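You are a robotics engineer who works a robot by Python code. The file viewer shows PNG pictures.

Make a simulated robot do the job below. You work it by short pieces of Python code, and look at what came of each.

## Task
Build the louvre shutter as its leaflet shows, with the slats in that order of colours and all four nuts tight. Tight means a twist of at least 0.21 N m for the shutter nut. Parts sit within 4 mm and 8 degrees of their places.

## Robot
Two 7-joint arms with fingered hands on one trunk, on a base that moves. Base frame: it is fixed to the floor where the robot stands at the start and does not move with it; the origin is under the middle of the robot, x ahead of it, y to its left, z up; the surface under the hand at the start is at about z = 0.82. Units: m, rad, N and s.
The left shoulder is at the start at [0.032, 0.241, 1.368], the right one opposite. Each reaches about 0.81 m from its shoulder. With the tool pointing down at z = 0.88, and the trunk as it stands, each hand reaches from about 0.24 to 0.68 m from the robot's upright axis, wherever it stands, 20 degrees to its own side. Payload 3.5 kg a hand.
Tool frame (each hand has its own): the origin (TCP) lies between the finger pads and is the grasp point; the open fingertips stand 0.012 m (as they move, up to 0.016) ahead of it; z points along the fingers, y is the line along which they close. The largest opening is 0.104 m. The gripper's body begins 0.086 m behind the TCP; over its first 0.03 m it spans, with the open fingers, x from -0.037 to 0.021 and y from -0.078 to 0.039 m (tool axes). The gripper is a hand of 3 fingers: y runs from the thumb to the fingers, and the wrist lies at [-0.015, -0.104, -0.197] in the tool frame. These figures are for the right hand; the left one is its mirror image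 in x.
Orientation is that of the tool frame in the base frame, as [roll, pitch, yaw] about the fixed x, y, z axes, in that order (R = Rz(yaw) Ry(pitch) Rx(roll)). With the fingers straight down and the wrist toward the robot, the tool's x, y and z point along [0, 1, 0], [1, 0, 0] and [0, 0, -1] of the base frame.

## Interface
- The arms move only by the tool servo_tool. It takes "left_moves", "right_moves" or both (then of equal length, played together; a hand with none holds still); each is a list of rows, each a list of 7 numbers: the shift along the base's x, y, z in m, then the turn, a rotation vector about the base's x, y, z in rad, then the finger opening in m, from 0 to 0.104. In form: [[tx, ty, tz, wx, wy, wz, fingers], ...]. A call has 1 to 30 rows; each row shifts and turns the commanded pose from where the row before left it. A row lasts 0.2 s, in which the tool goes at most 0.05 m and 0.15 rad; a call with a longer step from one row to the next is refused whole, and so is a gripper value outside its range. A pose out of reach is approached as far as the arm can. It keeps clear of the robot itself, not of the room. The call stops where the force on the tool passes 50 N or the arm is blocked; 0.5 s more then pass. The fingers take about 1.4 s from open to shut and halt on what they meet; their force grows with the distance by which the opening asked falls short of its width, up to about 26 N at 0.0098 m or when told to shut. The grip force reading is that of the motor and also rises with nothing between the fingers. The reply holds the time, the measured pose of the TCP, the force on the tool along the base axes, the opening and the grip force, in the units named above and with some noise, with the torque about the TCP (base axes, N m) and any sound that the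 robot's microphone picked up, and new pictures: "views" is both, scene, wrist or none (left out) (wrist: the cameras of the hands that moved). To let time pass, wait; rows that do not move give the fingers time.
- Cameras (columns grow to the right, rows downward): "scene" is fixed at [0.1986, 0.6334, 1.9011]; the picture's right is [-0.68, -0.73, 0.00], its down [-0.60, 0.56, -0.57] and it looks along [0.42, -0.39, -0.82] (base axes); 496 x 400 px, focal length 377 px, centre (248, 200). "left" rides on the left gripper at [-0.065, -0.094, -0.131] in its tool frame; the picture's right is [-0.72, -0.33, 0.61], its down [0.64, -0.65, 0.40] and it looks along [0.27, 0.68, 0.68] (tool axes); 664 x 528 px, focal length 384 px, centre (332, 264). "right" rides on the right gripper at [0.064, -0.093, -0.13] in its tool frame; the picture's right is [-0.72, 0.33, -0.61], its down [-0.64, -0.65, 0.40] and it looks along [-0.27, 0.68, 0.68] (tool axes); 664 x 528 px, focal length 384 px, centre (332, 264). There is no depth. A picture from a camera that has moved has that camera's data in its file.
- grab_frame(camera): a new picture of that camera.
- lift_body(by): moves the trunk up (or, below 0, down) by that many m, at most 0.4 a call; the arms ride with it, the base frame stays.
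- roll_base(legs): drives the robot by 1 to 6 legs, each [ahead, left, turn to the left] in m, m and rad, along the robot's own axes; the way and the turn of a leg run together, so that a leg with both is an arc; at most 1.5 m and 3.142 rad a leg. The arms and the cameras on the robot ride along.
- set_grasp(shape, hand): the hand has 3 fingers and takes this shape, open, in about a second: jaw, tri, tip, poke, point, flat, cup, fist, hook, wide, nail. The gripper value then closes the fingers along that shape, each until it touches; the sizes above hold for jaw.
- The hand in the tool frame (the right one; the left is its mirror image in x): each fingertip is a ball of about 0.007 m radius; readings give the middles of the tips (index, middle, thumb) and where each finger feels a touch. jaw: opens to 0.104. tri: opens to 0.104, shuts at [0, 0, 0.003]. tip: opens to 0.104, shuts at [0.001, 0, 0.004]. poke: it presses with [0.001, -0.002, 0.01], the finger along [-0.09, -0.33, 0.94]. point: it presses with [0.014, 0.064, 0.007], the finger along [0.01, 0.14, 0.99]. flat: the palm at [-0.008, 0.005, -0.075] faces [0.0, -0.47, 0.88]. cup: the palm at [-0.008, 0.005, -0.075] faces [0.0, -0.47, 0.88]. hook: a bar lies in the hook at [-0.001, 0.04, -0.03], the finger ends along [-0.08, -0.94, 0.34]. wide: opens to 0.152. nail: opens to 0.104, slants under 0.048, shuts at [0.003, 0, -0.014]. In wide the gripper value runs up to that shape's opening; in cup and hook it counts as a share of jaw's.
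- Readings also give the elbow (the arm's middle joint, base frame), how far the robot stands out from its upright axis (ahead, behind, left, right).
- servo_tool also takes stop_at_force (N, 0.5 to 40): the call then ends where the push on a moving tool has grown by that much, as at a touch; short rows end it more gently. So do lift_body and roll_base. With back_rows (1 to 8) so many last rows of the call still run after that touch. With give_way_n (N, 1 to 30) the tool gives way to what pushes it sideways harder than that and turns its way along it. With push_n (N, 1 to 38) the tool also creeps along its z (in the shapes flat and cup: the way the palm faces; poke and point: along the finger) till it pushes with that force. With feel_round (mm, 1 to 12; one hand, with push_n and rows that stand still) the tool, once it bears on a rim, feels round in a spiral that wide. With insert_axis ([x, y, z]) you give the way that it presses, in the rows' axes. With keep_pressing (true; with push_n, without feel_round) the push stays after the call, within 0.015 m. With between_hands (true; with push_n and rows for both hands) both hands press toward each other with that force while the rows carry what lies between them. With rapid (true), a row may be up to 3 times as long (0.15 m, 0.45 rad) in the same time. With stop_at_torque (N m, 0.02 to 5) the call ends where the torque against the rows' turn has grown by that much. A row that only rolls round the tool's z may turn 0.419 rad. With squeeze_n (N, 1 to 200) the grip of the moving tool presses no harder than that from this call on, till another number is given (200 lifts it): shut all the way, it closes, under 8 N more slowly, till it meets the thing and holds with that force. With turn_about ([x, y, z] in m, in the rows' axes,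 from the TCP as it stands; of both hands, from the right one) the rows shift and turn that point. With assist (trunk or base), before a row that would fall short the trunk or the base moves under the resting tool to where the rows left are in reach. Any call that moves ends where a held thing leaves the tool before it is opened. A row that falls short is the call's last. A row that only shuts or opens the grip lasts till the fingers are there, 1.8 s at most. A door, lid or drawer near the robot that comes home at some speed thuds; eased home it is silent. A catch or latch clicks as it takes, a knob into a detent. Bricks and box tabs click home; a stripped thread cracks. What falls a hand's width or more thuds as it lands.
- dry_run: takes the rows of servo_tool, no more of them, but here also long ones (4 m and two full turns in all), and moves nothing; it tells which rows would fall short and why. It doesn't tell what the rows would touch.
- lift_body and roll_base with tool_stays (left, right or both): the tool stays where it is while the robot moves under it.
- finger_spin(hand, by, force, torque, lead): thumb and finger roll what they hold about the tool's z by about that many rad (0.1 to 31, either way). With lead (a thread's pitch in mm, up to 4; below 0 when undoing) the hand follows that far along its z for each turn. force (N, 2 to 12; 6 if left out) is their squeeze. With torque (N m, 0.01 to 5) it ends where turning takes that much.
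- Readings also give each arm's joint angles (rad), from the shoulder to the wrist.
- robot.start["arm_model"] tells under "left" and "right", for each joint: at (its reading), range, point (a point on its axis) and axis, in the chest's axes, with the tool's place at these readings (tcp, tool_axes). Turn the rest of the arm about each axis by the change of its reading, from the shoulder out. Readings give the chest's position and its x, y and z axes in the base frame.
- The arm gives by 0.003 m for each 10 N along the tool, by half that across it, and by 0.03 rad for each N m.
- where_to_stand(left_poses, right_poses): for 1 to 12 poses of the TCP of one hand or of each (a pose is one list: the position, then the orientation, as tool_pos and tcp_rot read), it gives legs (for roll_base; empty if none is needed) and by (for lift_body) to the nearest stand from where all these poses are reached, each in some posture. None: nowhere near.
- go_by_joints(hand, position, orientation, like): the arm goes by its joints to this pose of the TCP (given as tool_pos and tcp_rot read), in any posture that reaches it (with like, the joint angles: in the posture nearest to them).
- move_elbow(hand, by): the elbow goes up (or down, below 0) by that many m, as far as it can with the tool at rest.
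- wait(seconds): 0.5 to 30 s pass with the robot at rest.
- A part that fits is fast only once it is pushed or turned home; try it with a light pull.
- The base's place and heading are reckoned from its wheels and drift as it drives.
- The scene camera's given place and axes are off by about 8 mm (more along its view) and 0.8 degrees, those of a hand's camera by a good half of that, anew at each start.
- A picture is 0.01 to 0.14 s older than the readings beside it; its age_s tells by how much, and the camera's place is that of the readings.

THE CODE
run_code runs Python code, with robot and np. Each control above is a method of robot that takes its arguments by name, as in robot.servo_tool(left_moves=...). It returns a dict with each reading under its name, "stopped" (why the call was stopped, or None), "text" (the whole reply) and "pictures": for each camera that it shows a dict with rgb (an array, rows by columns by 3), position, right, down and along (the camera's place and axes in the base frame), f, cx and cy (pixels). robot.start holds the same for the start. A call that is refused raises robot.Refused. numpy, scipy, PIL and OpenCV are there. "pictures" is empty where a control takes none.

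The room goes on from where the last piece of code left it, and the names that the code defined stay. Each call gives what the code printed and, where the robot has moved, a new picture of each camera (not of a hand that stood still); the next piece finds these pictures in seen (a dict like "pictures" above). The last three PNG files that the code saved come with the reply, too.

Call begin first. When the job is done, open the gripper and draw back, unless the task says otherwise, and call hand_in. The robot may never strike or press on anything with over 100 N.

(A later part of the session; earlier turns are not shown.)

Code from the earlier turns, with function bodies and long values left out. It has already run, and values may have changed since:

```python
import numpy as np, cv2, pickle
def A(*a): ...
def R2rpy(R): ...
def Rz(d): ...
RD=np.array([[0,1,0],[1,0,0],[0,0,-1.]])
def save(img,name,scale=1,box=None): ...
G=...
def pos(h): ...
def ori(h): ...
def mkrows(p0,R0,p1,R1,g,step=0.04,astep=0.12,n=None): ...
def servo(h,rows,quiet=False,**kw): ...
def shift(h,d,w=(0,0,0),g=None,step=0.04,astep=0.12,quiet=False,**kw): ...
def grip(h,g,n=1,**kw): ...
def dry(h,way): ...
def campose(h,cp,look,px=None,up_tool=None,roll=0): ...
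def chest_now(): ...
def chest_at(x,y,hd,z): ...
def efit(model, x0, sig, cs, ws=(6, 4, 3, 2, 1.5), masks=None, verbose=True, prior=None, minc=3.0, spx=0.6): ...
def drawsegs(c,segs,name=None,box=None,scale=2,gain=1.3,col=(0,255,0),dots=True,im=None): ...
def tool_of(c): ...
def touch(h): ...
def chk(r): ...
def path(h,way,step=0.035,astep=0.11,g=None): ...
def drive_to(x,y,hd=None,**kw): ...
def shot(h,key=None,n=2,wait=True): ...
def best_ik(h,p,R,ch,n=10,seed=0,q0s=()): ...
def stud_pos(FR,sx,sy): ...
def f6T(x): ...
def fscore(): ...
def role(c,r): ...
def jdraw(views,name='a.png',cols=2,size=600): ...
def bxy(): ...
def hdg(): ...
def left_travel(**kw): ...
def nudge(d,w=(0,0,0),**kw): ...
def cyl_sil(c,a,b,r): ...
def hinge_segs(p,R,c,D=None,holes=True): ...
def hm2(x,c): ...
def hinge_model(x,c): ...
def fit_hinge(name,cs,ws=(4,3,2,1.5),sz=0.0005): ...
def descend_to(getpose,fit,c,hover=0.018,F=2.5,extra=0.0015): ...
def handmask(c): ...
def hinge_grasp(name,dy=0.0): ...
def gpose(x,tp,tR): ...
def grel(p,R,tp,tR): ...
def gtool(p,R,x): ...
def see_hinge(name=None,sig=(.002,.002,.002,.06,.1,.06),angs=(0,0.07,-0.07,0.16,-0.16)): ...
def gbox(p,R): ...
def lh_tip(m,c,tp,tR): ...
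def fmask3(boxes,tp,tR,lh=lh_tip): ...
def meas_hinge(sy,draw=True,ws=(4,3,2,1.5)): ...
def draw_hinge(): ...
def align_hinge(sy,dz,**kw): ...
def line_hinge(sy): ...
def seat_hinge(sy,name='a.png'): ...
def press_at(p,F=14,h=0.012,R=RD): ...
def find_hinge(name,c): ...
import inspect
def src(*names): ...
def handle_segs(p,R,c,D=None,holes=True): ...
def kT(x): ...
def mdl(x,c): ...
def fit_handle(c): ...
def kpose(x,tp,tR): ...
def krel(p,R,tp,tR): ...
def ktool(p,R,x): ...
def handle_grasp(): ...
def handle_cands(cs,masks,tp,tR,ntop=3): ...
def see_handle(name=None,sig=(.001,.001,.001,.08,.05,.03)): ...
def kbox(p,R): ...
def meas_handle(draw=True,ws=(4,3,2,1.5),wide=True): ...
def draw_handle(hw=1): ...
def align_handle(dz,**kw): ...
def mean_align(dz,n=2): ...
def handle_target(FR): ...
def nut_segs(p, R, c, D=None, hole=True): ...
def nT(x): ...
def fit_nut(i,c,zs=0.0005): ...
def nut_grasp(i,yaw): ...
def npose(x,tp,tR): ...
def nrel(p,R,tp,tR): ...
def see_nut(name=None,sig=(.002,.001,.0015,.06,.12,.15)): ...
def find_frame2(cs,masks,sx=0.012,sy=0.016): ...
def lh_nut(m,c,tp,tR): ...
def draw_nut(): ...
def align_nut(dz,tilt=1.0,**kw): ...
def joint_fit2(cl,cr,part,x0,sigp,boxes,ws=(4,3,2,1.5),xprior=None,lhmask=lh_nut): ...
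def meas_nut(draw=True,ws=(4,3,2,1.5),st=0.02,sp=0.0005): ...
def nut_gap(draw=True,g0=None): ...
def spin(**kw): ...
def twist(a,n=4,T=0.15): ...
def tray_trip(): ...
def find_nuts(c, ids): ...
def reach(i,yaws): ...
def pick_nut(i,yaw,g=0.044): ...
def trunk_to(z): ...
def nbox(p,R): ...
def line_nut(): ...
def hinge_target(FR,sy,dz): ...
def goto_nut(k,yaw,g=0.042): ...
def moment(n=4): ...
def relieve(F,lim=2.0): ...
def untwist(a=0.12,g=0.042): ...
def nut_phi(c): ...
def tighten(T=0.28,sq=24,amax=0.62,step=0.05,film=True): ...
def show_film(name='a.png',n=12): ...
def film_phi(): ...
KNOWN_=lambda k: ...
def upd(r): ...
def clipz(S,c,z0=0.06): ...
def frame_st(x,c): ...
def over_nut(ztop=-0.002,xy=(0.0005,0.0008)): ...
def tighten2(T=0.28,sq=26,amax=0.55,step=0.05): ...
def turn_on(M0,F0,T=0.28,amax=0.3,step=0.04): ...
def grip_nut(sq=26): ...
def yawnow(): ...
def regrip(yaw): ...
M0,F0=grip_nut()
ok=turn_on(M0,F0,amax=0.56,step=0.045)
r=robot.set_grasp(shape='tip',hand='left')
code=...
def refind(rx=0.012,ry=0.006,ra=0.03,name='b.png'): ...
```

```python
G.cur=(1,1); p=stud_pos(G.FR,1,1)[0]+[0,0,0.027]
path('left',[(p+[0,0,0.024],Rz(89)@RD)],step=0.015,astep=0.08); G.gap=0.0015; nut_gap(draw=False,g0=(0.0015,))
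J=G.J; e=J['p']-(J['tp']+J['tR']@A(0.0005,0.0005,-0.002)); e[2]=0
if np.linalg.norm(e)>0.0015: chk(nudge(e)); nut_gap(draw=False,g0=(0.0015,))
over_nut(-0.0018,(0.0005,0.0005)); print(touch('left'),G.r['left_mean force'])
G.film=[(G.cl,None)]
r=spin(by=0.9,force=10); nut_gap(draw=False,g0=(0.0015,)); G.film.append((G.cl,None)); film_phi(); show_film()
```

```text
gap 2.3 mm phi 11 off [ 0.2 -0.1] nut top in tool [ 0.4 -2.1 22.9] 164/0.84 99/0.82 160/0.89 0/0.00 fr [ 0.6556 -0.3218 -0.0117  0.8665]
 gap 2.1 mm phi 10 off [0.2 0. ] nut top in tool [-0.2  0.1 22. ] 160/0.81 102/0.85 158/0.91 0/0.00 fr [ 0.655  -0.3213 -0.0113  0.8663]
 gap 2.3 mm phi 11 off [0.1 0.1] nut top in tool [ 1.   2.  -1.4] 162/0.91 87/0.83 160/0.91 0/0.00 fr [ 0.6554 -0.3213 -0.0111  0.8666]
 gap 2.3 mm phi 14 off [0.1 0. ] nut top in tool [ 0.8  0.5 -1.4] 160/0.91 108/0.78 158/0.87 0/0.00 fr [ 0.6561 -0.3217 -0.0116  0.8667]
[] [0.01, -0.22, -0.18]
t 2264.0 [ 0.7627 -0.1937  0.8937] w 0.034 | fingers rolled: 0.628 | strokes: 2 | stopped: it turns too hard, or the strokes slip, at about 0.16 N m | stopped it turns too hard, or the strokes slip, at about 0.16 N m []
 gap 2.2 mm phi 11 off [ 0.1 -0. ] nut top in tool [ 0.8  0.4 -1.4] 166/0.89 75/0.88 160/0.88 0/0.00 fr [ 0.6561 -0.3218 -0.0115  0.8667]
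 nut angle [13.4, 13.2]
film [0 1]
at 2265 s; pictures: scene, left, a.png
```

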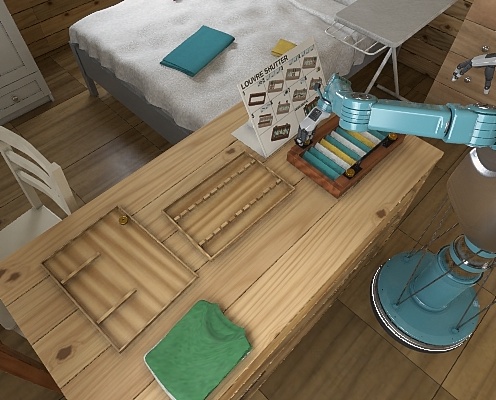

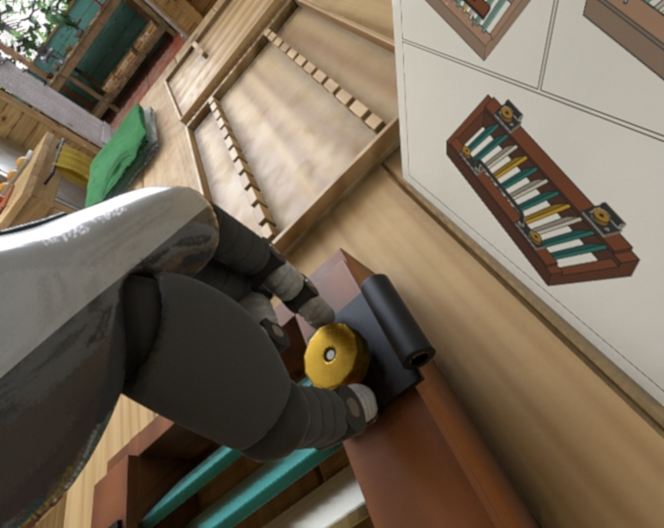

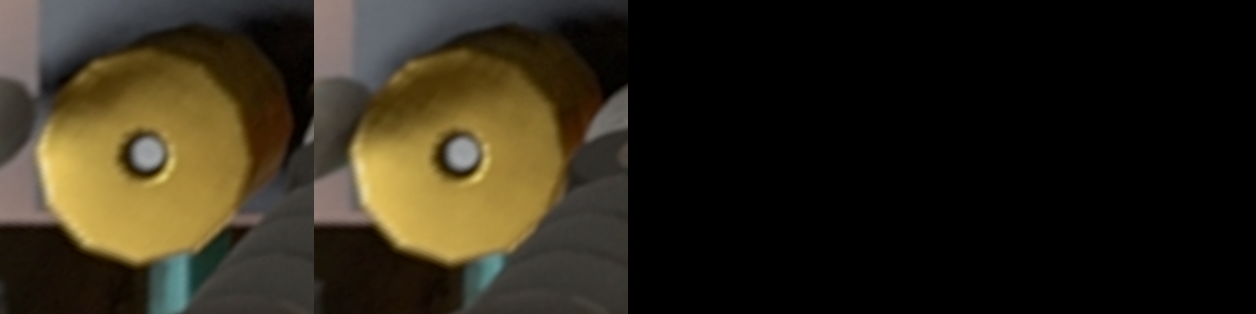

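```python
code='''
def grip_flats(sqs=(8,14,20,25)):
    M0,F0=moment(5); print(' rest',M0.round(3),F0.round(1),touch('left')); G.film=[]
    servo('left',[[0,0,0,0,0,0,0.033]],quiet=True); G.grip['left']=0.0
    for sq in sqs:
        servo('left',[[0,0,0,0,0,0,0.0]]*2,quiet=True,squeeze_n=sq); M,F=moment(2); R=ori('left'); f=R.T@(F-F0)
        print(' sq',sq,'Mz %.3f'%(M[2]-M0[2]),'f tool',f.round(1),G.r['left_finger_force'],G.r['left_gripper_width'],touch('left'))
        if abs(f[0])>3.2 or G.r['left_gripper_width']<0.018 or M[2]-M0[2]<-0.07:
            servo('left',[[0,0,0,0,0,0,0.038]],quiet=True); G.grip['left']=0.038; print(' let go'); return None
        if abs(f[1])>1.5: shift('left',R[:,1]*np.clip(f[1]*0.0003,-0.0008,0.0008),quiet=True)
    return 0.5*M0,0.5*F0
def turn_on2(M0,F0,T=0.28,amax=0.4,step=0.04):
    a=0; ok=False; w0=G.r['left_gripper_width']; tot=np.zeros(3)
    while a<amax:
        r=servo('left',[[0,0,0,0,0,-step/2,0.0]]*2,quiet=True); a+=step; chk(r)
        M,F=moment(2)
        if M[2]-M0[2]>T-0.03: M2,F=moment(4); M=(2*M+4*M2)/6
        t=G.r.get('left_touch'); w=G.r['left_gripper_width']; R=ori('left'); f=R.T@(F-F0)
        G.film.append((shot('left'),None))
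        print('  a %.2f yaw %.1f Mz %.3f'%(a,yawnow(),M[2]-M0[2]),f.round(1),'gf',G.r['left_finger_force'],'w',w,[None if q is None else (round(q[0]*1000,1),round(q[2]*1000,1)) for q in t] if t else t,(tot*1000).round(1))
        if M[2]-M0[2]>=T: ok=True; break
        if np.linalg.norm(f[:2])>5 or w<w0-0.0025:
            servo('left',[[0,0,0,0,0,0,0.038]],quiet=True); G.grip['left']=0.038; print('side force or slip: let go'); break
        d=A(f[0]*0.0002*(abs(f[0])>2.5)*(abs(tot[0])<0.001),f[1]*0.0003*(abs(f[1])>2),f[2]*0.0002*(abs(f[2])>3))
        if np.abs(d).max()>0: d=np.clip(d,-0.0008,0.0008); tot+=d; shift('left',R@d,quiet=True)
    return ok
def set_pinch(ahead=6,near=97):
    G.film=[(shot('left'),None)]; import io,contextlib
    b=io.StringIO()
    with contextlib.redirect_stdout(b): film_phi()
    ph=eval(b.getvalue().split('angle')[1])[0]; y=ph-ahead; y+=30*np.round((near-y)/30); print(' flats',ph,'yaw',y)
    if G.grip['left']<0.037: servo('left',[[0,0,0,0,0,0,0.039]],quiet=True); G.grip['left']=0.039
    chk(shift('left',[0,0,0],[0,0,np.radians(y-yawnow())],astep=0.08,stop_at_force=3,quiet=True)); nut_gap(draw=False,g0=(G.gap,)); over_nut(-0.002,(0.0,0.0005))
'''
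open('/workdir/runs/start0/lib55.py','w').write(code); exec(code)
set_pinch(); g_=grip_flats()
if g_: ok=turn_on2(*g_); print(ok); film_phi()
```

```text
flats 13.6 yaw 97.6
 gap 2.5 mm phi 12 off [ 0.3 -0. ] nut top in tool [ 0.5  1.  -2.4] 140/0.95 93/0.87 160/0.86 0/0.00 fr [ 0.6555 -0.3212 -0.0127  0.8661]
 rest [ 0.    -0.004  0.008] [-0.   0.1 -0.1] []
 sq 8 Mz 0.012 f tool [1.  1.2 0.6] 8.1 0.0225 ['left_touch: [[-0.0003, 0.0155, 0.0038], -, [0.0, -0.0136, 0.0035]]']
 sq 14 Mz -0.008 f tool [ 0.2  1.  -0. ] 13.8 0.0209 ['left_touch: [[0.0008, 0.0152, 0.0036], -, [-0.0004, -0.0131, 0.002]]']
 sq 20 Mz 0.137 f tool [ 5.   1.8 -0.5] 19.9 0.0228 ['left_touch: [[-0.0063, 0.0137, 0.0037], -, [-0.0029, -0.0129, 0.0031]]']
 let go
at 2276 s; pictures: scene, left
```

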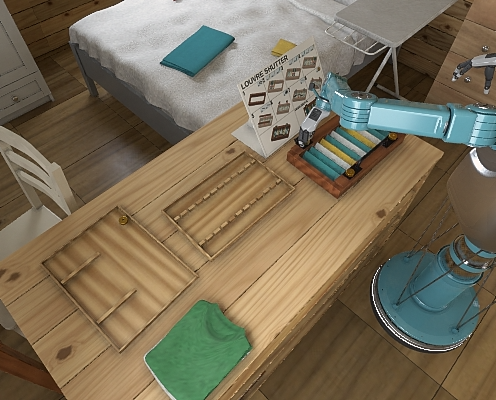

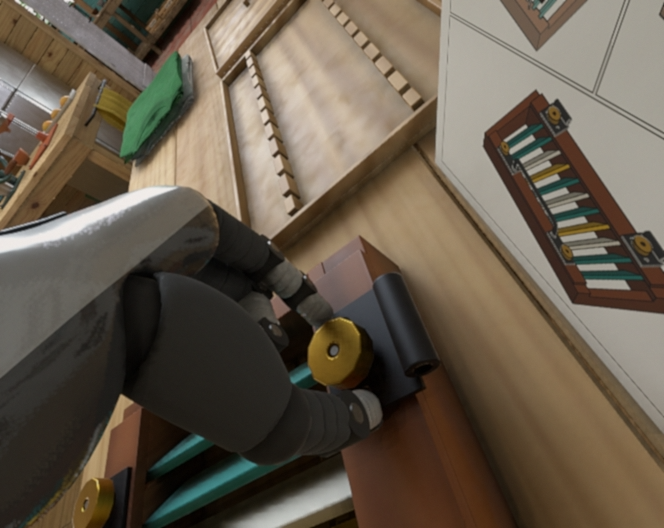

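```python
chk(shift('left',[0,0,0.04],step=0.008,quiet=True)); refind(rx=0.006,ry=0,ra=0,name=None)
r=robot.set_grasp(shape='poke',hand='right'); upd(r); G.grip['right']=0.0; TIPR=A(G.r['right_fingertips'][0]); print(G.r['right_fingertips'])
q=stud_pos(G.FR,-1,1)[0]+[0,0,0.0265]
for yaw in (10,30,50):
    R=Rz(yaw)@RD; t=q+[0,0,0.008]-R@TIPR
    rows=mkrows(pos('right'),ori('right'),A(0.47,-0.40,1.0),R,0.0,n=3)+mkrows(A(0.47,-0.40,1.0),R,t+[0,0,0.06],R,0.0,n=3)+[[0,0,-0.06,0,0,0,0]]
    print(yaw,robot.dry_run(right_moves=[[float(v) for v in r_] for r_ in rows])['text'][:300])
    print(best_ik('right',t,R,chest_now(),8))
```

```text
frame [ 0.6553 -0.3221 -0.013   0.8666] s 295 q 0.77 n 407 shift [0.1 0.6 1.4 0. ] [160, 143]
[[0.0019, 0.0011, 0.0033], [-0.0086, -0.0035, -0.0452], [0.0136, 0.0001, -0.036]]
10 right hand would fall short: row 3, 4, 5, 6, 7 (row 3: joint 2 at its end (1 is at the shoulder); short by 0.019 m and 0.0 rad; no clear posture reaches the last pose from here; it does with the base -0.212 m ahead and 0.212 to the left; with assist the robot looks for a place from which the rows ar
[]
30 right hand would fall short: row 4, 5, 6, 7 (row 4: joint 2 at its end (1 is at the shoulder); short by 0.074 m and 0.0 rad; no clear posture reaches the last pose from here; it does with the base -0.212 m ahead and 0.212 to the left; with assist the robot looks for a place from which the rows are i
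[]
50 right hand would fall short: row 4, 5, 6, 7 (row 4: joint 2 at its end (1 is at the shoulder); short by 0.072 m and 0.0 rad; no clear posture reaches the last pose from here; it does with the base -0.212 m ahead and 0.212 to the left and the trunk moved by -0.15; with assist the robot looks for a pl
[]
at 2280 s; pictures: scene, right, left
```

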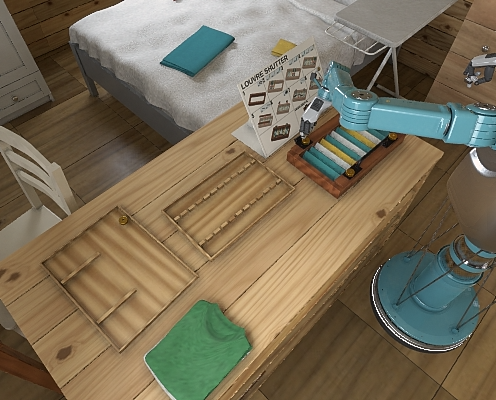

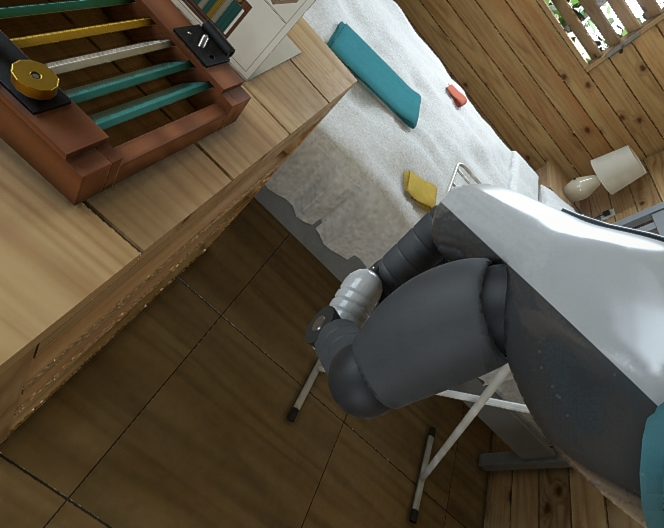

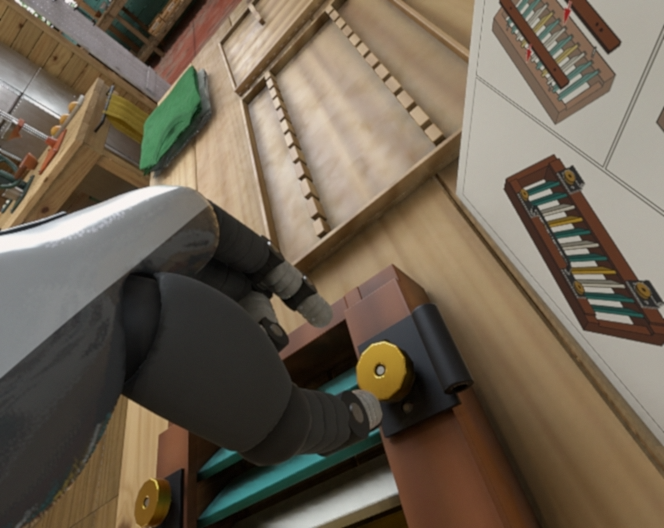

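```python
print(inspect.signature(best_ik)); pn=stud_pos(G.FR,1,1)[0]+[0,0,0.026]
ql=G.r['left_joint angles']; qr=G.r['right_joint angles']
print(best_ik('left',pn,Rz(97)@RD,chest_now(),2,[ql]))
for y,hd in ((-0.35,-25),(-0.3,-20),(-0.25,-20),(-0.35,-10),(-0.28,-10)):
    ch=chest_at(0.085,y,hd,1.19); out=[]
    for yaw in (108,75):
        s=best_ik('left',pn,Rz(yaw)@RD,ch,3,[ql]); out.append(s[0] if s else None)
    for yaw in (10,35):
        R=Rz(yaw)@RD; s=best_ik('right',q+[0,0,0.008]-R@TIPR,R,ch,3,[qr]); out.append(s[0] if s else None)
    print(y,hd); [print('   ',o) for o in out]
```

```text
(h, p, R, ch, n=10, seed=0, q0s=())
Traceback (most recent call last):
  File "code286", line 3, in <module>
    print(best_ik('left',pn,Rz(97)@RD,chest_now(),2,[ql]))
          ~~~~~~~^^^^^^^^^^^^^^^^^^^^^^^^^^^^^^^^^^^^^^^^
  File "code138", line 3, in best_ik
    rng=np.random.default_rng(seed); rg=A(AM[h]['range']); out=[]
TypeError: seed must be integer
at 2280 s; pictures: none, as the robot has not moved
```

```python
print(best_ik('left',pn,Rz(97)@RD,chest_now(),n=2,q0s=[ql]))
for y,hd in ((-0.35,-25),(-0.3,-20),(-0.25,-20),(-0.35,-10),(-0.28,-10)):
    ch=chest_at(0.085,y,hd,1.19); out=[]
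    for yaw in (108,75):
        s=best_ik('left',pn,Rz(yaw)@RD,ch,n=3,q0s=[ql]); out.append(s[0] if s else None)
    for yaw in (10,35):
        R=Rz(yaw)@RD; s=best_ik('right',q+[0,0,0.008]-R@TIPR,R,ch,n=3,q0s=[qr]); out.append(s[0] if s else None)
    print(y,hd); [print('   ',o) for o in out]
```

```text
[(np.float64(0.48945719455272907), array([ 1.4739,  0.088 ,  1.8208,  1.4155,  1.112 ,  1.0143, -1.9063]), array([ 0.5379, -0.4535,  1.1649])), (np.float64(0.46608229903254006), array([ 1.1908,  0.0647,  1.4852,  1.4155,  1.4867,  1.3085, -1.9953]), array([ 0.5167, -0.4393,  1.0943])), (np.float64(0.2769346526788983), array([ 1.0857,  1.411 , -1.3603,  1.4157,  1.179 , -1.7302,  2.5708]), array([ 0.5645, -0.1268,  1.1946]))]
-0.35 -25
    (np.float64(0.21585862503337153), array([ 1.4512, -0.1856,  1.354 ,  0.7816,  1.2322,  1.6224, -1.3938]), array([ 0.5005, -0.3093,  1.116 ]))
    (np.float64(0.254322392047978), array([ 1.5985,  0.7708, -1.7212,  1.2789,  1.0674, -1.7528,  2.2761]), array([ 0.5391, -0.087 ,  1.1567]))
    None
    None
-0.3 -20
    None
    (np.float64(0.260309559152043), array([ 1.6004,  0.4508, -1.7292,  1.0086,  1.0885, -1.7468,  2.2342]), array([ 0.5304, -0.0934,  1.1517]))
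    None
    (np.float64(0.056977662606336466), array([ 1.3722, -0.3445, -1.5173,  1.2319,  0.8233, -1.0961,  0.6855]), array([ 0.3527, -0.5163,  1.0977]))
-0.25 -20
    None
    (np.float64(0.2479874378008946), array([ 1.5795,  0.2751, -1.6937,  0.8109,  1.0699, -1.7591,  2.2034]), array([ 0.5254, -0.0963,  1.145 ]))
    (np.float64(0.12877429614294456), array([ 1.4012, -0.2727, -1.5691,  1.3981,  0.6666, -1.3442,  1.2021]), array([ 0.3554, -0.4885,  1.1013]))
    (np.float64(0.22214247390709452), array([ 1.3753, -0.1793, -1.5045,  1.4016,  0.836 , -1.1103,  0.6785]), array([ 0.3526, -0.5161,  1.0931]))
-0.35 -10
    None
    (np.float64(0.31152727629262444), array([ 1.5393,  0.2288, -1.5855,  0.744 ,  0.9143, -1.6956,  2.0161]), array([ 0.4904, -0.1362,  1.1358]))
    None
    (np.float64(0.10800047058892254), array([ 1.3868, -0.2934, -1.5166,  1.254 ,  0.7662, -1.15  ,  0.838 ]), array([ 0.3908, -0.5317,  1.0995]))
-0.28 -10
    None
    None
    (np.float64(0.23646244217549606), array([ 1.4439, -0.165 , -1.5956,  1.4895,  0.6781, -1.4128,  1.361 ]), array([ 0.4001, -0.5007,  1.1094]))
    (np.float64(0.3468117526201506), array([ 1.3871, -0.0546, -1.508 ,  1.52  ,  0.7737, -1.1774,  0.8504]), array([ 0.3967, -0.5334,  1.0938]))
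at 2280 s; pictures: none, as the robot has not moved
```

```python
r=robot.set_grasp(shape='jaw',hand='right'); upd(r); G.grip['right']=0.104
nut_gap(draw=False,g0=(0.002,)); J=G.J; e=J['p']-(J['tp']+J['tR']@A(0.0005,0.0005,-0.002)); e[2]=0
if np.linalg.norm(e)>0.0015: chk(nudge(e)); nut_gap(draw=False,g0=(0.002,))
over_nut(-0.002,(0.0,0.0005)); set_pinch(near=100); g_=grip_flats((8,13,16))
if g_: ok=turn_on2(*g_,amax=0.45); print(ok); film_phi()
```

```text
gap 2.9 mm phi 4 off [ 0.5 -0. ] nut top in tool [-0.9  1.6 38.4] 146/0.95 99/0.76 157/0.90 0/0.00 fr [ 0.6553 -0.3217 -0.0138  0.8667]
 gap 2.7 mm phi 5 off [0.4 0.1] nut top in tool [ 0.4  0.8 38.9] 145/0.92 93/0.65 159/0.88 0/0.00 fr [ 0.6552 -0.3219 -0.0134  0.8667]
 gap 2.6 mm phi 13 off [ 0.4 -0. ] nut top in tool [ 0.8  0.  -3.2] 130/0.96 90/0.87 157/0.90 0/0.00 fr [ 0.6555 -0.3207 -0.0136  0.8671]
 gap 2.6 mm phi 12 off [ 0.4 -0.1] nut top in tool [ 0.8  0.1 -1.2] 130/0.97 99/0.91 159/0.87 0/0.00 fr [ 0.6557 -0.3217 -0.0127  0.8666]
 flats 12.5 yaw 96.5
 gap 2.6 mm phi 13 off [ 0.4 -0.1] nut top in tool [ 1.   0.5 -1.2] 133/0.96 93/0.87 157/0.90 0/0.00 fr [ 0.6552 -0.3222 -0.0117  0.867 ]
 gap 2.3 mm phi 10 off [ 0.3 -0.1] nut top in tool [ 0.3  1.2 -2. ] 134/0.93 102/0.76 159/0.90 0/0.00 fr [ 0.655  -0.3218 -0.012   0.8668]
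 rest [ 0.016 -0.012  0.008] [-0.3  0.   0.1] []
 sq 8 Mz -0.008 f tool [-0.6  0.2 -0.1] 8.1 0.026 ['left_touch: [[-0.0004, 0.0155, 0.0044], -, [0.0003, -0.0126, 0.0033]]']
 sq 13 Mz -0.023 f tool [-1.3 -0.2  0.4] 13.0 0.0251 ['left_touch: [[-0.0005, 0.0148, 0.0028], -, [0.0004, -0.0133, 0.0033]]']
 sq 16 Mz -0.003 f tool [-1.1  0.5 -0.4] 16.1 0.0244 ['left_touch: [[0.0004, 0.0146, 0.0033], -, [-0.0006, -0.0131, 0.0034]]']
  a 0.04 yaw 94.3 Mz 0.006 [-0.6 -0.8 -0.4] gf 16.4 w 0.0244 [(0.2, 2.9), None, (-0.8, 2.7)] [0. 0. 0.]
  a 0.08 yaw 92.0 Mz 0.161 [ 0.6 -0.6 -0.3] gf 16.0 w 0.0232 [(-1.5, 4.2), None, (-0.6, 2.9)] [0. 0. 0.]
  a 0.12 yaw 90.1 Mz 0.146 [ 1.7 -1.   0.3] gf 15.7 w 0.0233 [(-1.4, 4.7), None, (-1.1, 3.4)] [0. 0. 0.]
  a 0.16 yaw 87.4 Mz 0.186 [ 1.1 -1.  -0.2] gf 16.2 w 0.0236 [(-1.6, 4.3), None, (-0.4, 2.7)] [0. 0. 0.]
  a 0.20 yaw 85.4 Mz 0.196 [-1.4 -1.1  0.1] gf 15.5 w 0.0235 [(-0.1, 3.4), None, (0.0, 2.7)] [0. 0. 0.]
  a 0.24 yaw 83.0 Mz 0.226 [-1.4  0.1  0.1] gf 15.2 w 0.0242 [(-1.3, 4.4), None, (0.7, 3.0)] [0. 0. 0.]
  a 0.28 yaw 80.7 Mz 0.231 [-2.2 -1.4  0.3] gf 16.2 w 0.0242 [(-1.4, 4.6), None, (0.8, 3.2)] [0. 0. 0.]
  a 0.32 yaw 78.6 Mz 0.259 [-1.5 -0.2 -0.1] gf 15.9 w 0.0241 [(-0.4, 4.1), None, (1.4, 3.6)] [0. 0. 0.]
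  a 0.36 yaw 76.0 Mz 0.263 [-1.8 -1.4 -0.3] gf 15.6 w 0.0241 [(-1.8, 3.6), None, (0.6, 2.9)] [0. 0. 0.]
  a 0.40 yaw 73.9 Mz 0.266 [-0.6 -0.2  0.1] gf 15.8 w 0.0242 [(-2.0, 4.4), None, (0.9, 2.8)] [0. 0. 0.]
  a 0.44 yaw 71.5 Mz 0.269 [-0.6 -0.3  0.4] gf 15.7 w 0.0242 [(-0.6, 4.3), None, (0.9, 2.9)] [0. 0. 0.]
  a 0.48 yaw 69.3 Mz 0.268 [-0.7 -0.2 -0.1] gf 16.3 w 0.0242 [(-0.6, 4.2), None, (0.8, 2.8)] [0. 0. 0.]
False
 nut angle [12.6, 13.7, 12.8, 12.7, 12.0, 10.1, 7.9, 6.5, 3.4, 3.8, 3.5, -0.1]
at 2380 s; pictures: scene, right, left
```

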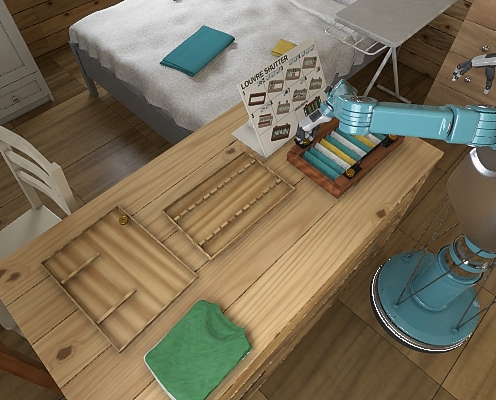

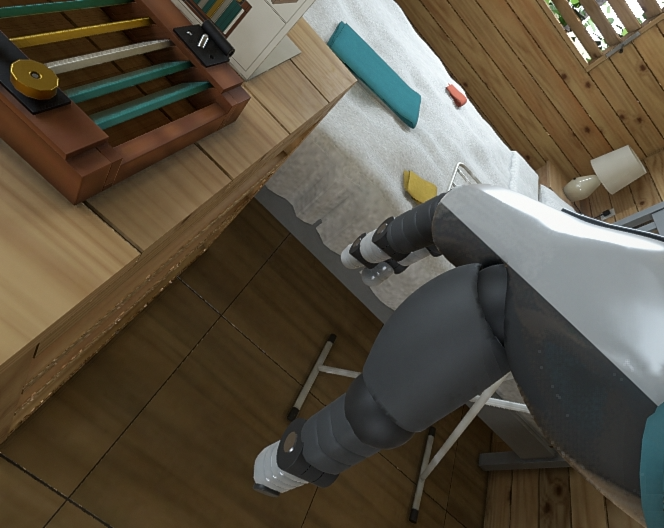

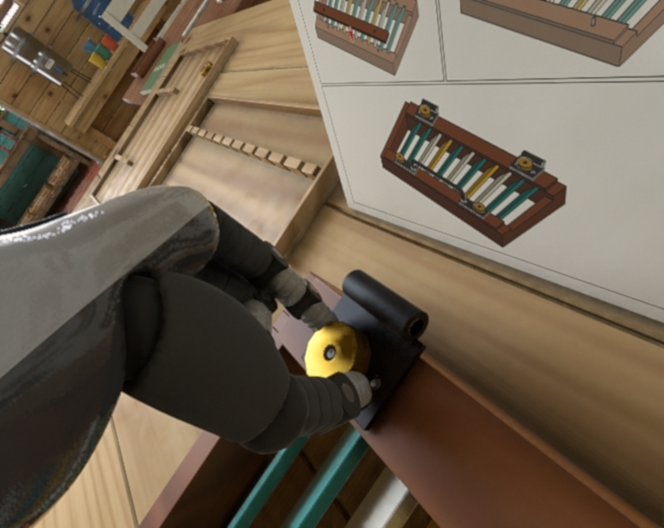

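```python
servo('left',[[0,0,0,0,0,0,0.0]]*2,quiet=True,squeeze_n=18); print(moment(4))
G.film=G.film[-2:]; ok=turn_on2(*g_,amax=0.1,step=0.035); print(ok); film_phi()
```

```text
(array([0.01  , 0.0025, 0.2925]), array([-0.   , -1.35 ,  0.075]))
  a 0.04 yaw 67.2 Mz 0.273 [ 0.9 -1.6  0.1] gf 17.8 w 0.0242 [(-1.0, 4.0), None, (0.1, 2.5)] [0. 0. 0.]
  a 0.07 yaw 65.5 Mz 0.318 [ 0.3 -2.4  0.1] gf 17.7 w 0.0242 [(-0.9, 4.1), None, (0.9, 3.3)] [0. 0. 0.]
True
 nut angle [3.5, -0.1, -3.8, -2.0]
at 2398 s; pictures: scene, left
```

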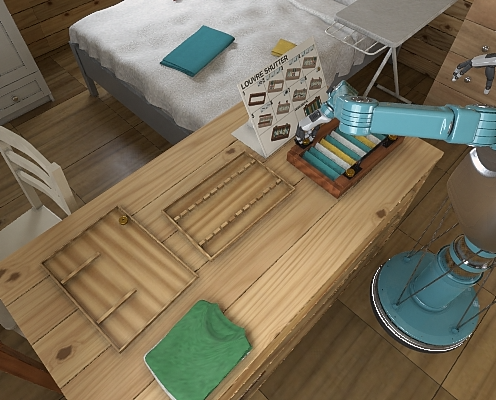

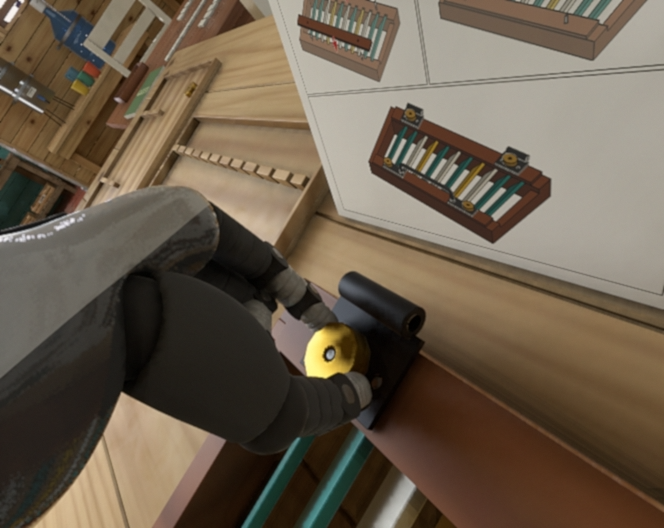

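```python
untwist(0.12,0.037); chk(shift('left',[0,0,0.06],step=0.008,quiet=True)); grip('left',0.044)
path('left',[(A(0.74,-0.19,0.98),Rz(45)@RD)]); left_travel()
drive_to(0.075,0.30); drive_to(*bxy()[:2],-49)
path('left',[(A(0.85,0.55,0.93),Rz(45)@RD)]); trunk_to(1.06)
path('left',[(A(0.89,0.54,0.90),Rz(40)@RD)]); c=shot('left'); find_nuts(c,[3])
drawsegs(c,nut_segs(*nT(G.nuts[3]),c),'a.png',box=(400,140,664,380),scale=4); reach(3,(5,35))
```

```text
L t 2406.3 p [0.7581, -0.1945, 0.9517] rpy [-179.9   -0.1  161.4] F [0.1, -0.3, -0.4] M [0.02, 0.0, 0.02] w 0.0418 gf 0.0 
   | left_mean force: [0.04, -0.02, 0.35]
   | right_mean force: [0.05, -0.16, 0.02]
   | left joints allow a turn about the tool's z of: [1.571, -1.222]
base [0.0466, 0.3028, -0.823] chest [0.072, 0.2796, 1.2374] lean 5.9 travel [-0.332, 0.422] out [0.547, 0.24, 0.644, 0.362]
base [0.0475, 0.3072, -0.855] chest [0.0723, 0.276, 1.2368] lean 6.0 travel [-0.332, 0.422] out [0.547, 0.24, 0.643, 0.363]
base [0.0474, 0.3072, -0.855] chest [0.1117, 0.2307, 1.0606] lean 15.8 travel [-0.152, 0.602] out [0.547, 0.24, 0.819, 0.364]
 nuts shift (np.float64(0.4751916613717949), -6, -1)
 nut 3 [0.9625 0.4853 0.1168 0.8392] s 31 q 0.74 n 47
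3 5 every row is in reach | left fingertips at the last pose, as now bent (base frame): [[0.992, 0.487, 0.831], [0.959, 0.492, 0.882], [0.935, 0.481, 0.832]]
3 35 every row is in reach | left fingertips at the last pose, as now bent (base frame): [[0.987, 0.501, 0.831], [0.955, 0.489, 0.882], [0.94, 0.467, 0.832]]
at 2428 s; pictures: scene, right, left, a.png
```

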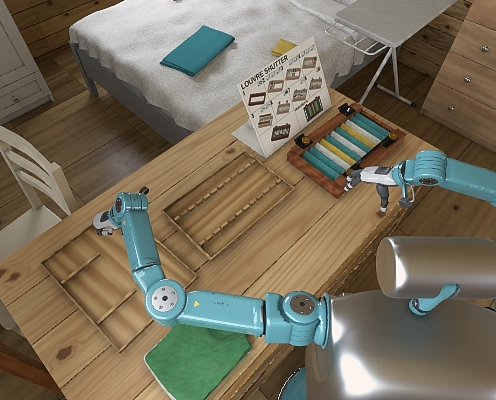

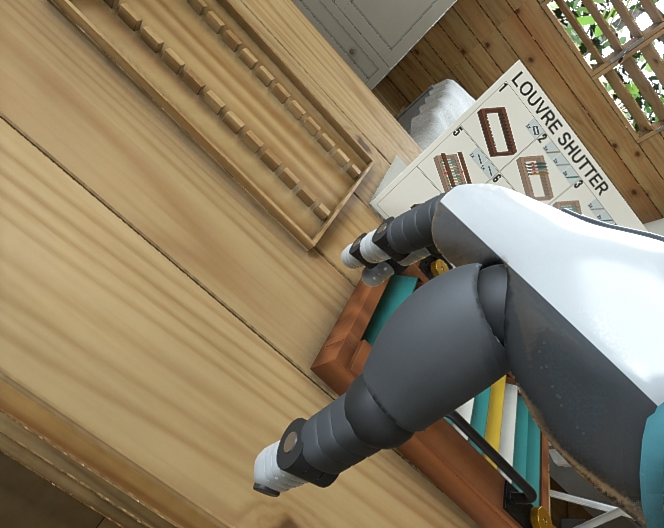

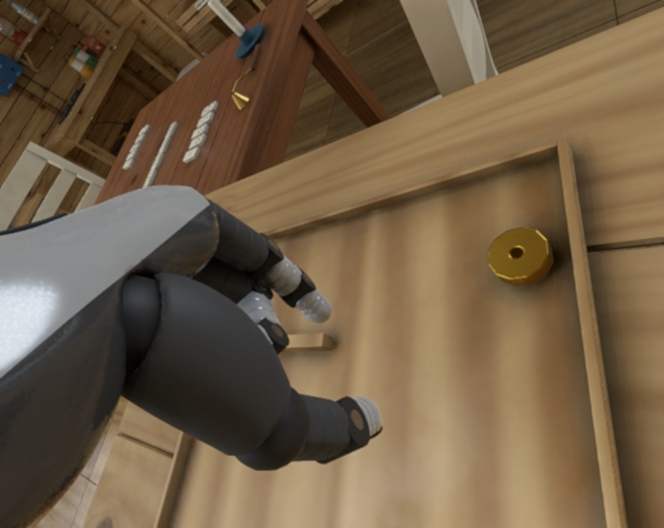

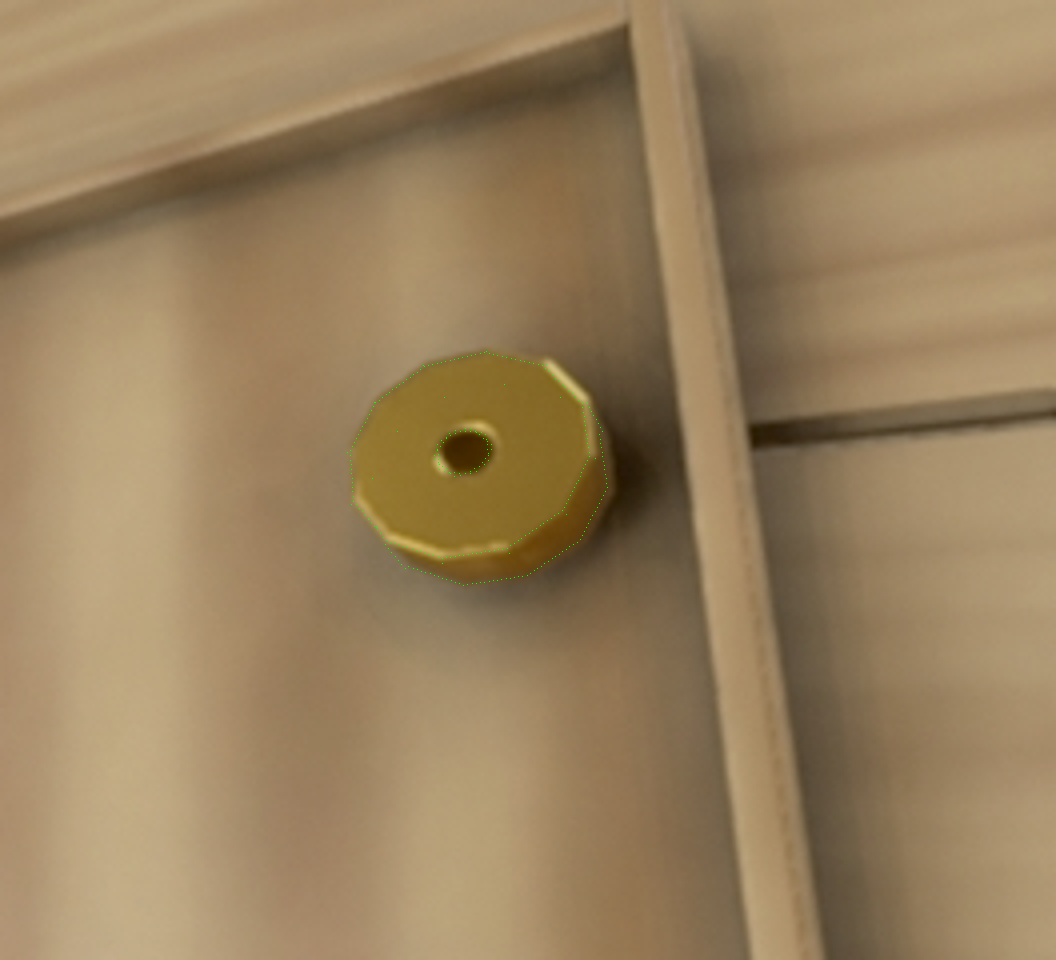

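```python
pick_nut(3,6,g=0.042); print(G.r['left_elbow'])
```

```text
L t 2430.3 p [0.8901, 0.5412, 0.9015] rpy [179.9  -0.1 130.1] F [0.2, -0.2, 0.1] M [0.0, 0.03, 0.05] w 0.042 gf 0.1 
   | left_mean force: [0.08, -0.23, 0.01]
   | right_mean force: [0.14, -0.09, -0.22]
   | left joints allow a turn about the tool's z of: [1.396, -0.873]
 nut 3 [0.9625 0.4851 0.108  0.8391] s 31 q 0.63 n 49
 nut 3 [0.9615 0.4849 0.112  0.8391] s 31 q 0.82 n 40
 nut 3 [0.9627 0.4864 0.1641 0.8389] s 37 q 0.87 n 46
 hover err [-0.9 -2.1 -2. ] [-0.  0.  0.]
 nut 3 [0.9623 0.4865 0.1748 0.8388] s 38 q 0.87 n 47
 hover err [ 0.5 -0.5  0.3] [-0.  -0.1 -0.4]
L t 2444.0 p [0.9616, 0.4849, 0.8385] rpy [180.    0.1  96.7] F [0.0, 0.3, 2.4] M [-0.03, -0.01, 0.01] w 0.0418 gf 0.0 STOP:stopped in row 9 (left hand): the force on the tool changed by as much as was asked; the commanded pose now lies on the row's line, as far along as the tool got
   | left_touch: [[-0.0028, 0.0298, 0.0117], -, -]
   | left joints allow a turn about the tool's z of: [0.349, -0.698]
   | stopped in row 9 (left hand): the force on the tool changed by as much as was asked; the commanded pose now lies on the row's line, as far along as the tool got
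 nut 3 [0.9634 0.4863 0.1382 0.8389] s 37 q 0.85 n 47
 astride err [-0.6 -1.4  0.5] [-0.1  0.  -0.4] [0.21, -0.14, 0.41] ['left_touch: [[-0.0029, 0.0297, 0.0115], -, -]']
 nut in tool [ 1.   0.9 -0.4] 1.3079301640673549
L t 2447.1 p [0.9615, 0.4846, 0.8386] rpy [180.    0.1  96.7] F [-0.6, -0.5, -0.4] M [0.01, 0.01, 0.01] w 0.0346 gf 0.1 
   | left_mean force: [-0.11, -0.2, 0.14]
   | left_touch: [[-0.0026, 0.0262, 0.0121], -, -]
   | right_mean force: [0.11, 0.14, -0.11]
   | left joints allow a turn about the tool's z of: [0.349, -0.698]
L t 2449.0 p [0.9614, 0.485, 0.8386] rpy [179.9  -0.1  96.7] F [-0.5, 0.3, 0.8] M [0.0, -0.01, 0.01] w 0.0225 gf 9.4 
   | left_mean force: [0.27, 0.0, 0.97]
   | left_touch: [[-0.0015, 0.0134, 0.0047], -, [-0.0001, -0.0141, 0.0024]]
   | right_mean force: [-0.21, 0.1, 0.05]
   | left joints allow a turn about the tool's z of: [0.349, -0.698]
2450.0 held [ 0.2  0.6 -0.7] [-0.7 -2.1 -2.3] s 19 q 0.64 n 28 z 0.8392 up [-0.01  -0.038  0.999] gf 10.3 Fz 0.84 ['left_touch: [[0.0001, 0.0134, 0.0044], -, [0.0001, -0.0143, 0.0026]]']
2453.2 held [ 0.7  1.  -0.3] [-0.7 -1.   0. ] s 24 q 0.93 n 30 z 0.8465 up [-0.009 -0.019  1.   ] gf 10.4 Fz -0.53 ['left_touch: [[0.0, 0.0133, 0.0031], -, [0.0003, -0.0146, 0.0026]]']
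[0.5788, 0.51, 1.0386]
at 2454 s; pictures: scene, left, a.png
```

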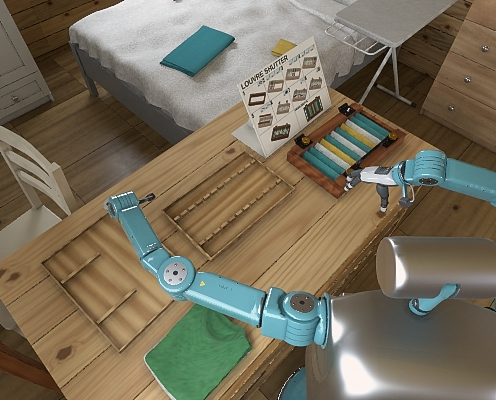

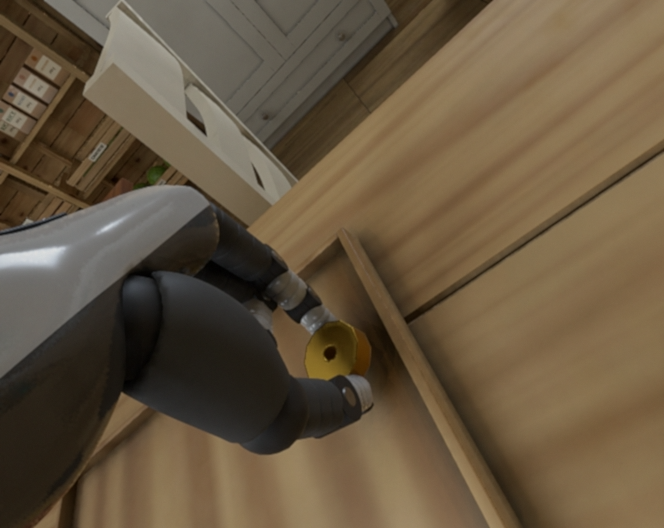

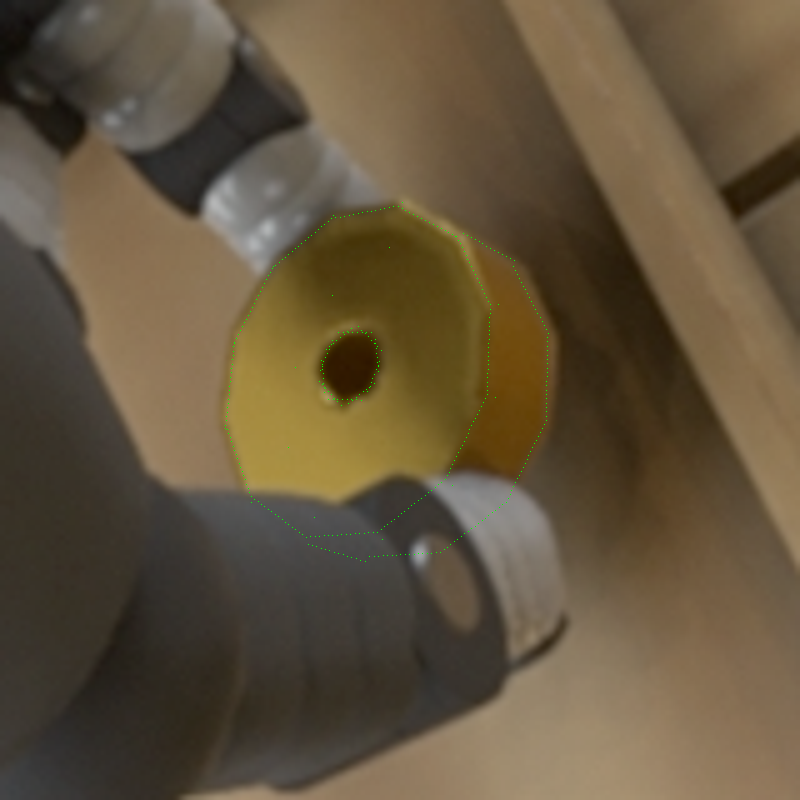

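```python
chk(shift('left',[-0.015,0.005,0.05],step=0.01,quiet=True))
path('left',[(A(0.85,0.53,0.96),Rz(20)@RD)],step=0.025); trunk_to(1.231); left_travel(step=0.025); see_nut()
drive_to(0.06,-0.39); drive_to(0.07,-0.645); drive_to(*bxy()[:2],-48) if abs(hdg()+48)>1.5 else None
G.cur=(1,-1); sp=stud_pos(G.FR,*G.cur)[0]; print(sp,pos('left'))
dry('left',[(A(0.73,-0.45,0.98),Rz(45)@RD),(sp+[0,0,0.11],Rz(88)@RD),(sp+[0,0,0.025],Rz(88)@RD),(sp+[0,0,0.025],Rz(110)@RD),(sp+[0,0,0.025],Rz(60)@RD)]);
see_nut(); refind(rx=0.012,ry=0.012,ra=0)
```

```text
base [0.0475, 0.3072, -0.855] chest [0.0717, 0.2753, 1.2309] lean 6.2 travel [-0.327, 0.427] out [0.547, 0.24, 0.802, 0.362]
2468.2 held [ 0.2  1.  -1.1] [-0.3 -0.2 -2.9] s 22 q 0.92 n 26 z 0.9792 up [-0.005 -0.004  1.   ] gf 9.9 Fz -0.56 ['left_touch: [[-0.0003, 0.0139, 0.0038], -, [-0.0005, -0.0141, 0.0018]]']
base [0.0669, -0.3888, -0.848] chest [0.0922, -0.4155, 1.2304] lean 6.2 travel [-0.325, 0.429] out [0.547, 0.24, 0.639, 0.362]
base [0.0726, -0.6338, -0.851] chest [0.0939, -0.6643, 1.2296] lean 6.2 travel [-0.325, 0.429] out [0.547, 0.24, 0.639, 0.363]
[ 0.7576 -0.4534  0.8665] [ 0.6866 -0.4395  0.9785]
every row is in reach
left fingertips at the last pose, as now bent (base frame): [[0.767, -0.437, 0.887], [0.749, -0.45, 0.95], [0.749, -0.47, 0.888]]
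2477.8 held [ 0.1  0.7 -1.3] [-0.9 -1.8 -3.3] s 21 q 0.88 n 26 z 0.9797 up [-0.013 -0.031  0.999] gf 9.5 Fz -0.18 ['left_touch: [[-0.0006, 0.0139, 0.0041], -, [0.0003, -0.0134, 0.0027]]']
 frame [ 0.6518 -0.3189 -0.0145  0.8659] s 156 q 0.78 n 206 shift [-3.5  3.2 -1.4  0. ] [155, 133, 132, 131, 131]
at 2481 s; pictures: scene, right, left, b.png
```

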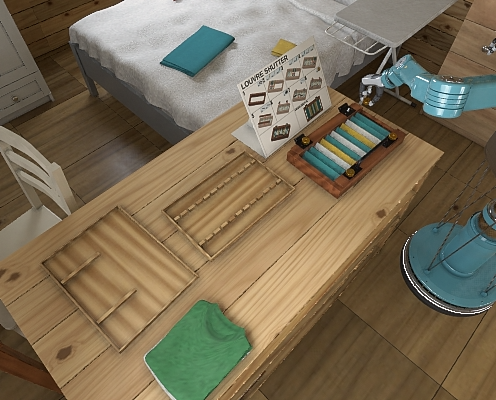

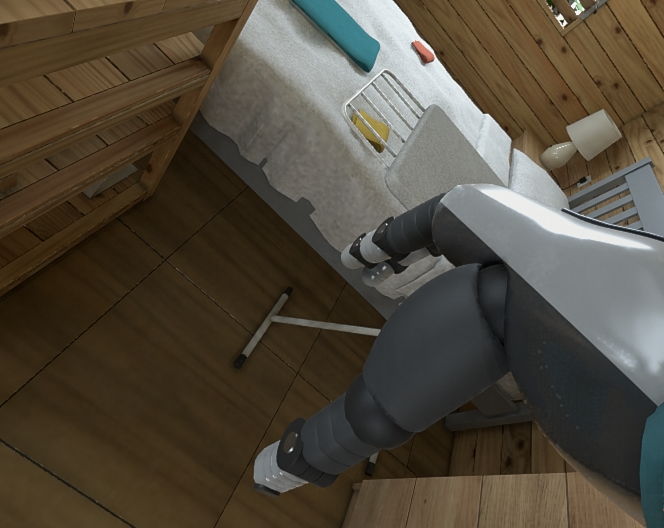

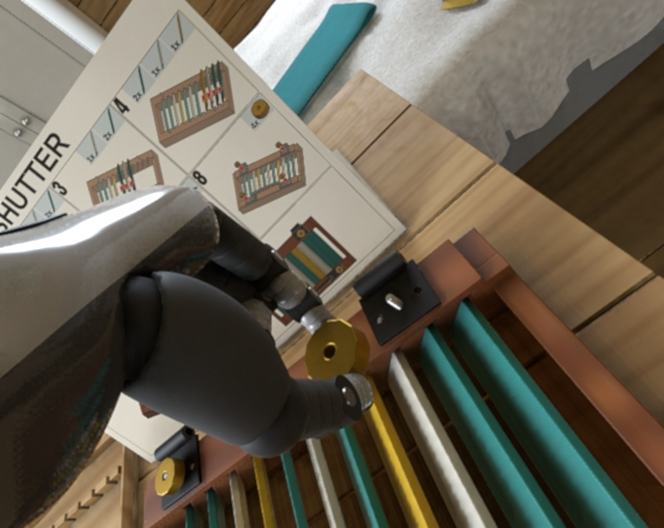

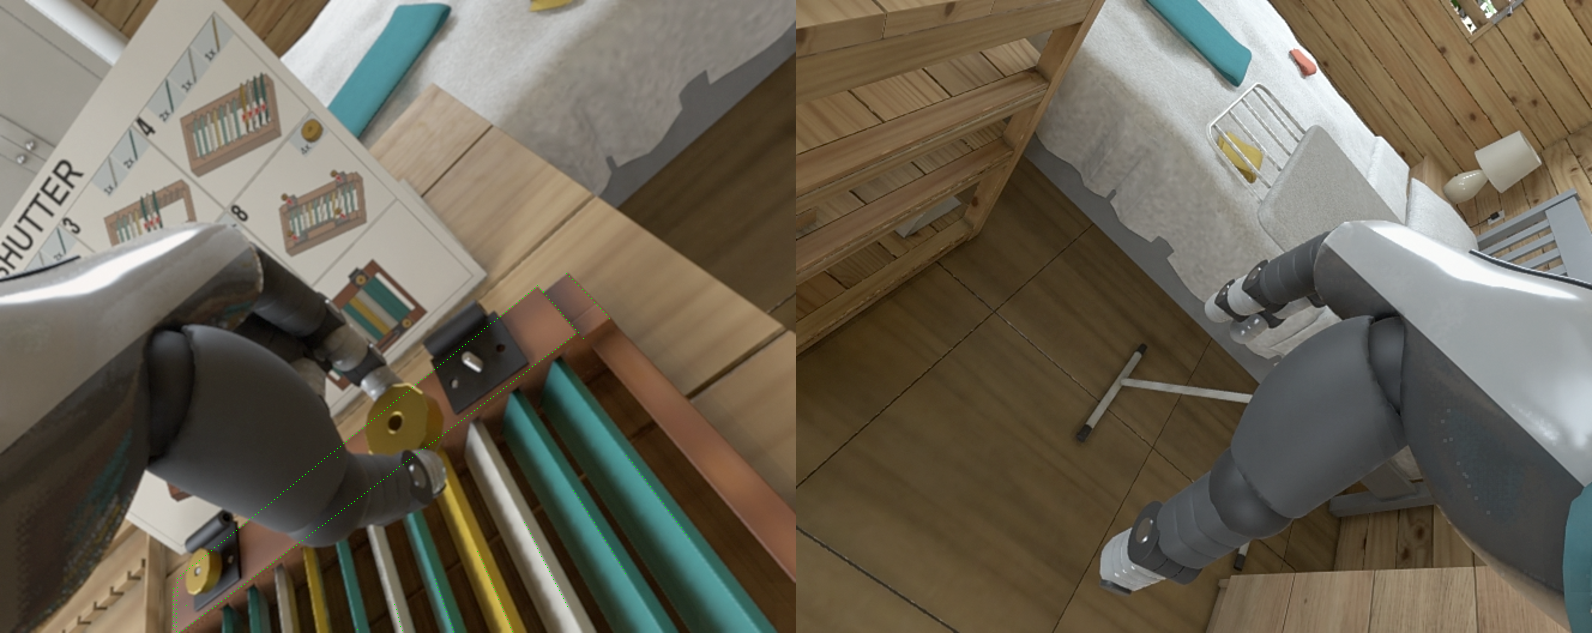

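```python
sp=stud_pos(G.FR,*G.cur)[0]
p,R=campose('right',[0.38,-0.88,1.02],sp+[0,0,0.02],px=(280,220)); print(p,R2rpy(R))
path('right',[(p,R)],step=0.03)
path('left',[(A(0.73,-0.45,0.98),Rz(45)@RD),(sp+[0,0,0.11],Rz(89)@RD),(sp+[0,0,0.07],Rz(89)@RD)],step=0.02,astep=0.09)
see_nut(); G.camoff=A(0.0,0,0); G.xn0=np.r_[0.5*(G.xn[:3]+A(0,0.0004,-0.0016)),0,0,0]; J=meas_nut(st=0.03,sp=0.001,draw=False); J=meas_nut(st=0.03,sp=0.001,draw=False); print(touch('left'))
jdraw([('left',J['p']-[0,0,0.03],200),('left',J['p']-[0,0,0.03],70),('right',J['p']-[0,0,0.03],150),('right',J['p']-[0,0,0.03],45)],size=520)
```

```text
[ 0.5204 -0.7963  0.9628] [2.5942 0.0709 2.5411]
2491.5 held [-0.3  1.1 -1.4] [-3.1 -1.8 -9.4] s 24 q 0.93 n 28 z 0.9365 up [ 0.03  -0.053  0.998] gf 9.5 Fz -0.83 ['left_touch: [[-0.0001, 0.014, 0.0038], -, [0.0007, -0.0136, 0.0035]]']
 hole-stud [ 1.8 -0.8 30.5] tilt [1.2 2.5] | held [-0.9  0.1 -2.8] [-1.2 -2.6 -3.9] 164/0.84 16/0.50 72/0.92 200/0.91 16/0.50 12/1.00 fr [ 0.6512 -0.3195 -0.0161  0.8667] cam [-0.9 -1.4  0.9] F [-0.03, 0.31, -0.63] 10.0
 hole-stud [ 2.6 -1.2 30.4] tilt [-0.9 -1.6] | held [-0.6  0.2 -2.6] [ 0.7  1.6 -4.5] 164/0.88 16/0.50 75/0.84 200/0.92 16/0.50 12/1.00 fr [ 0.6512 -0.3195 -0.0162  0.8666] cam [-0.7 -0.7  0.9] F [0.19, 0.03, -0.63] 9.9
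['left_touch: [[0.0, 0.0143, 0.0045], -, [0.0005, -0.0142, 0.0031]]']
at 2498 s; pictures: scene, right, left, a.png
```

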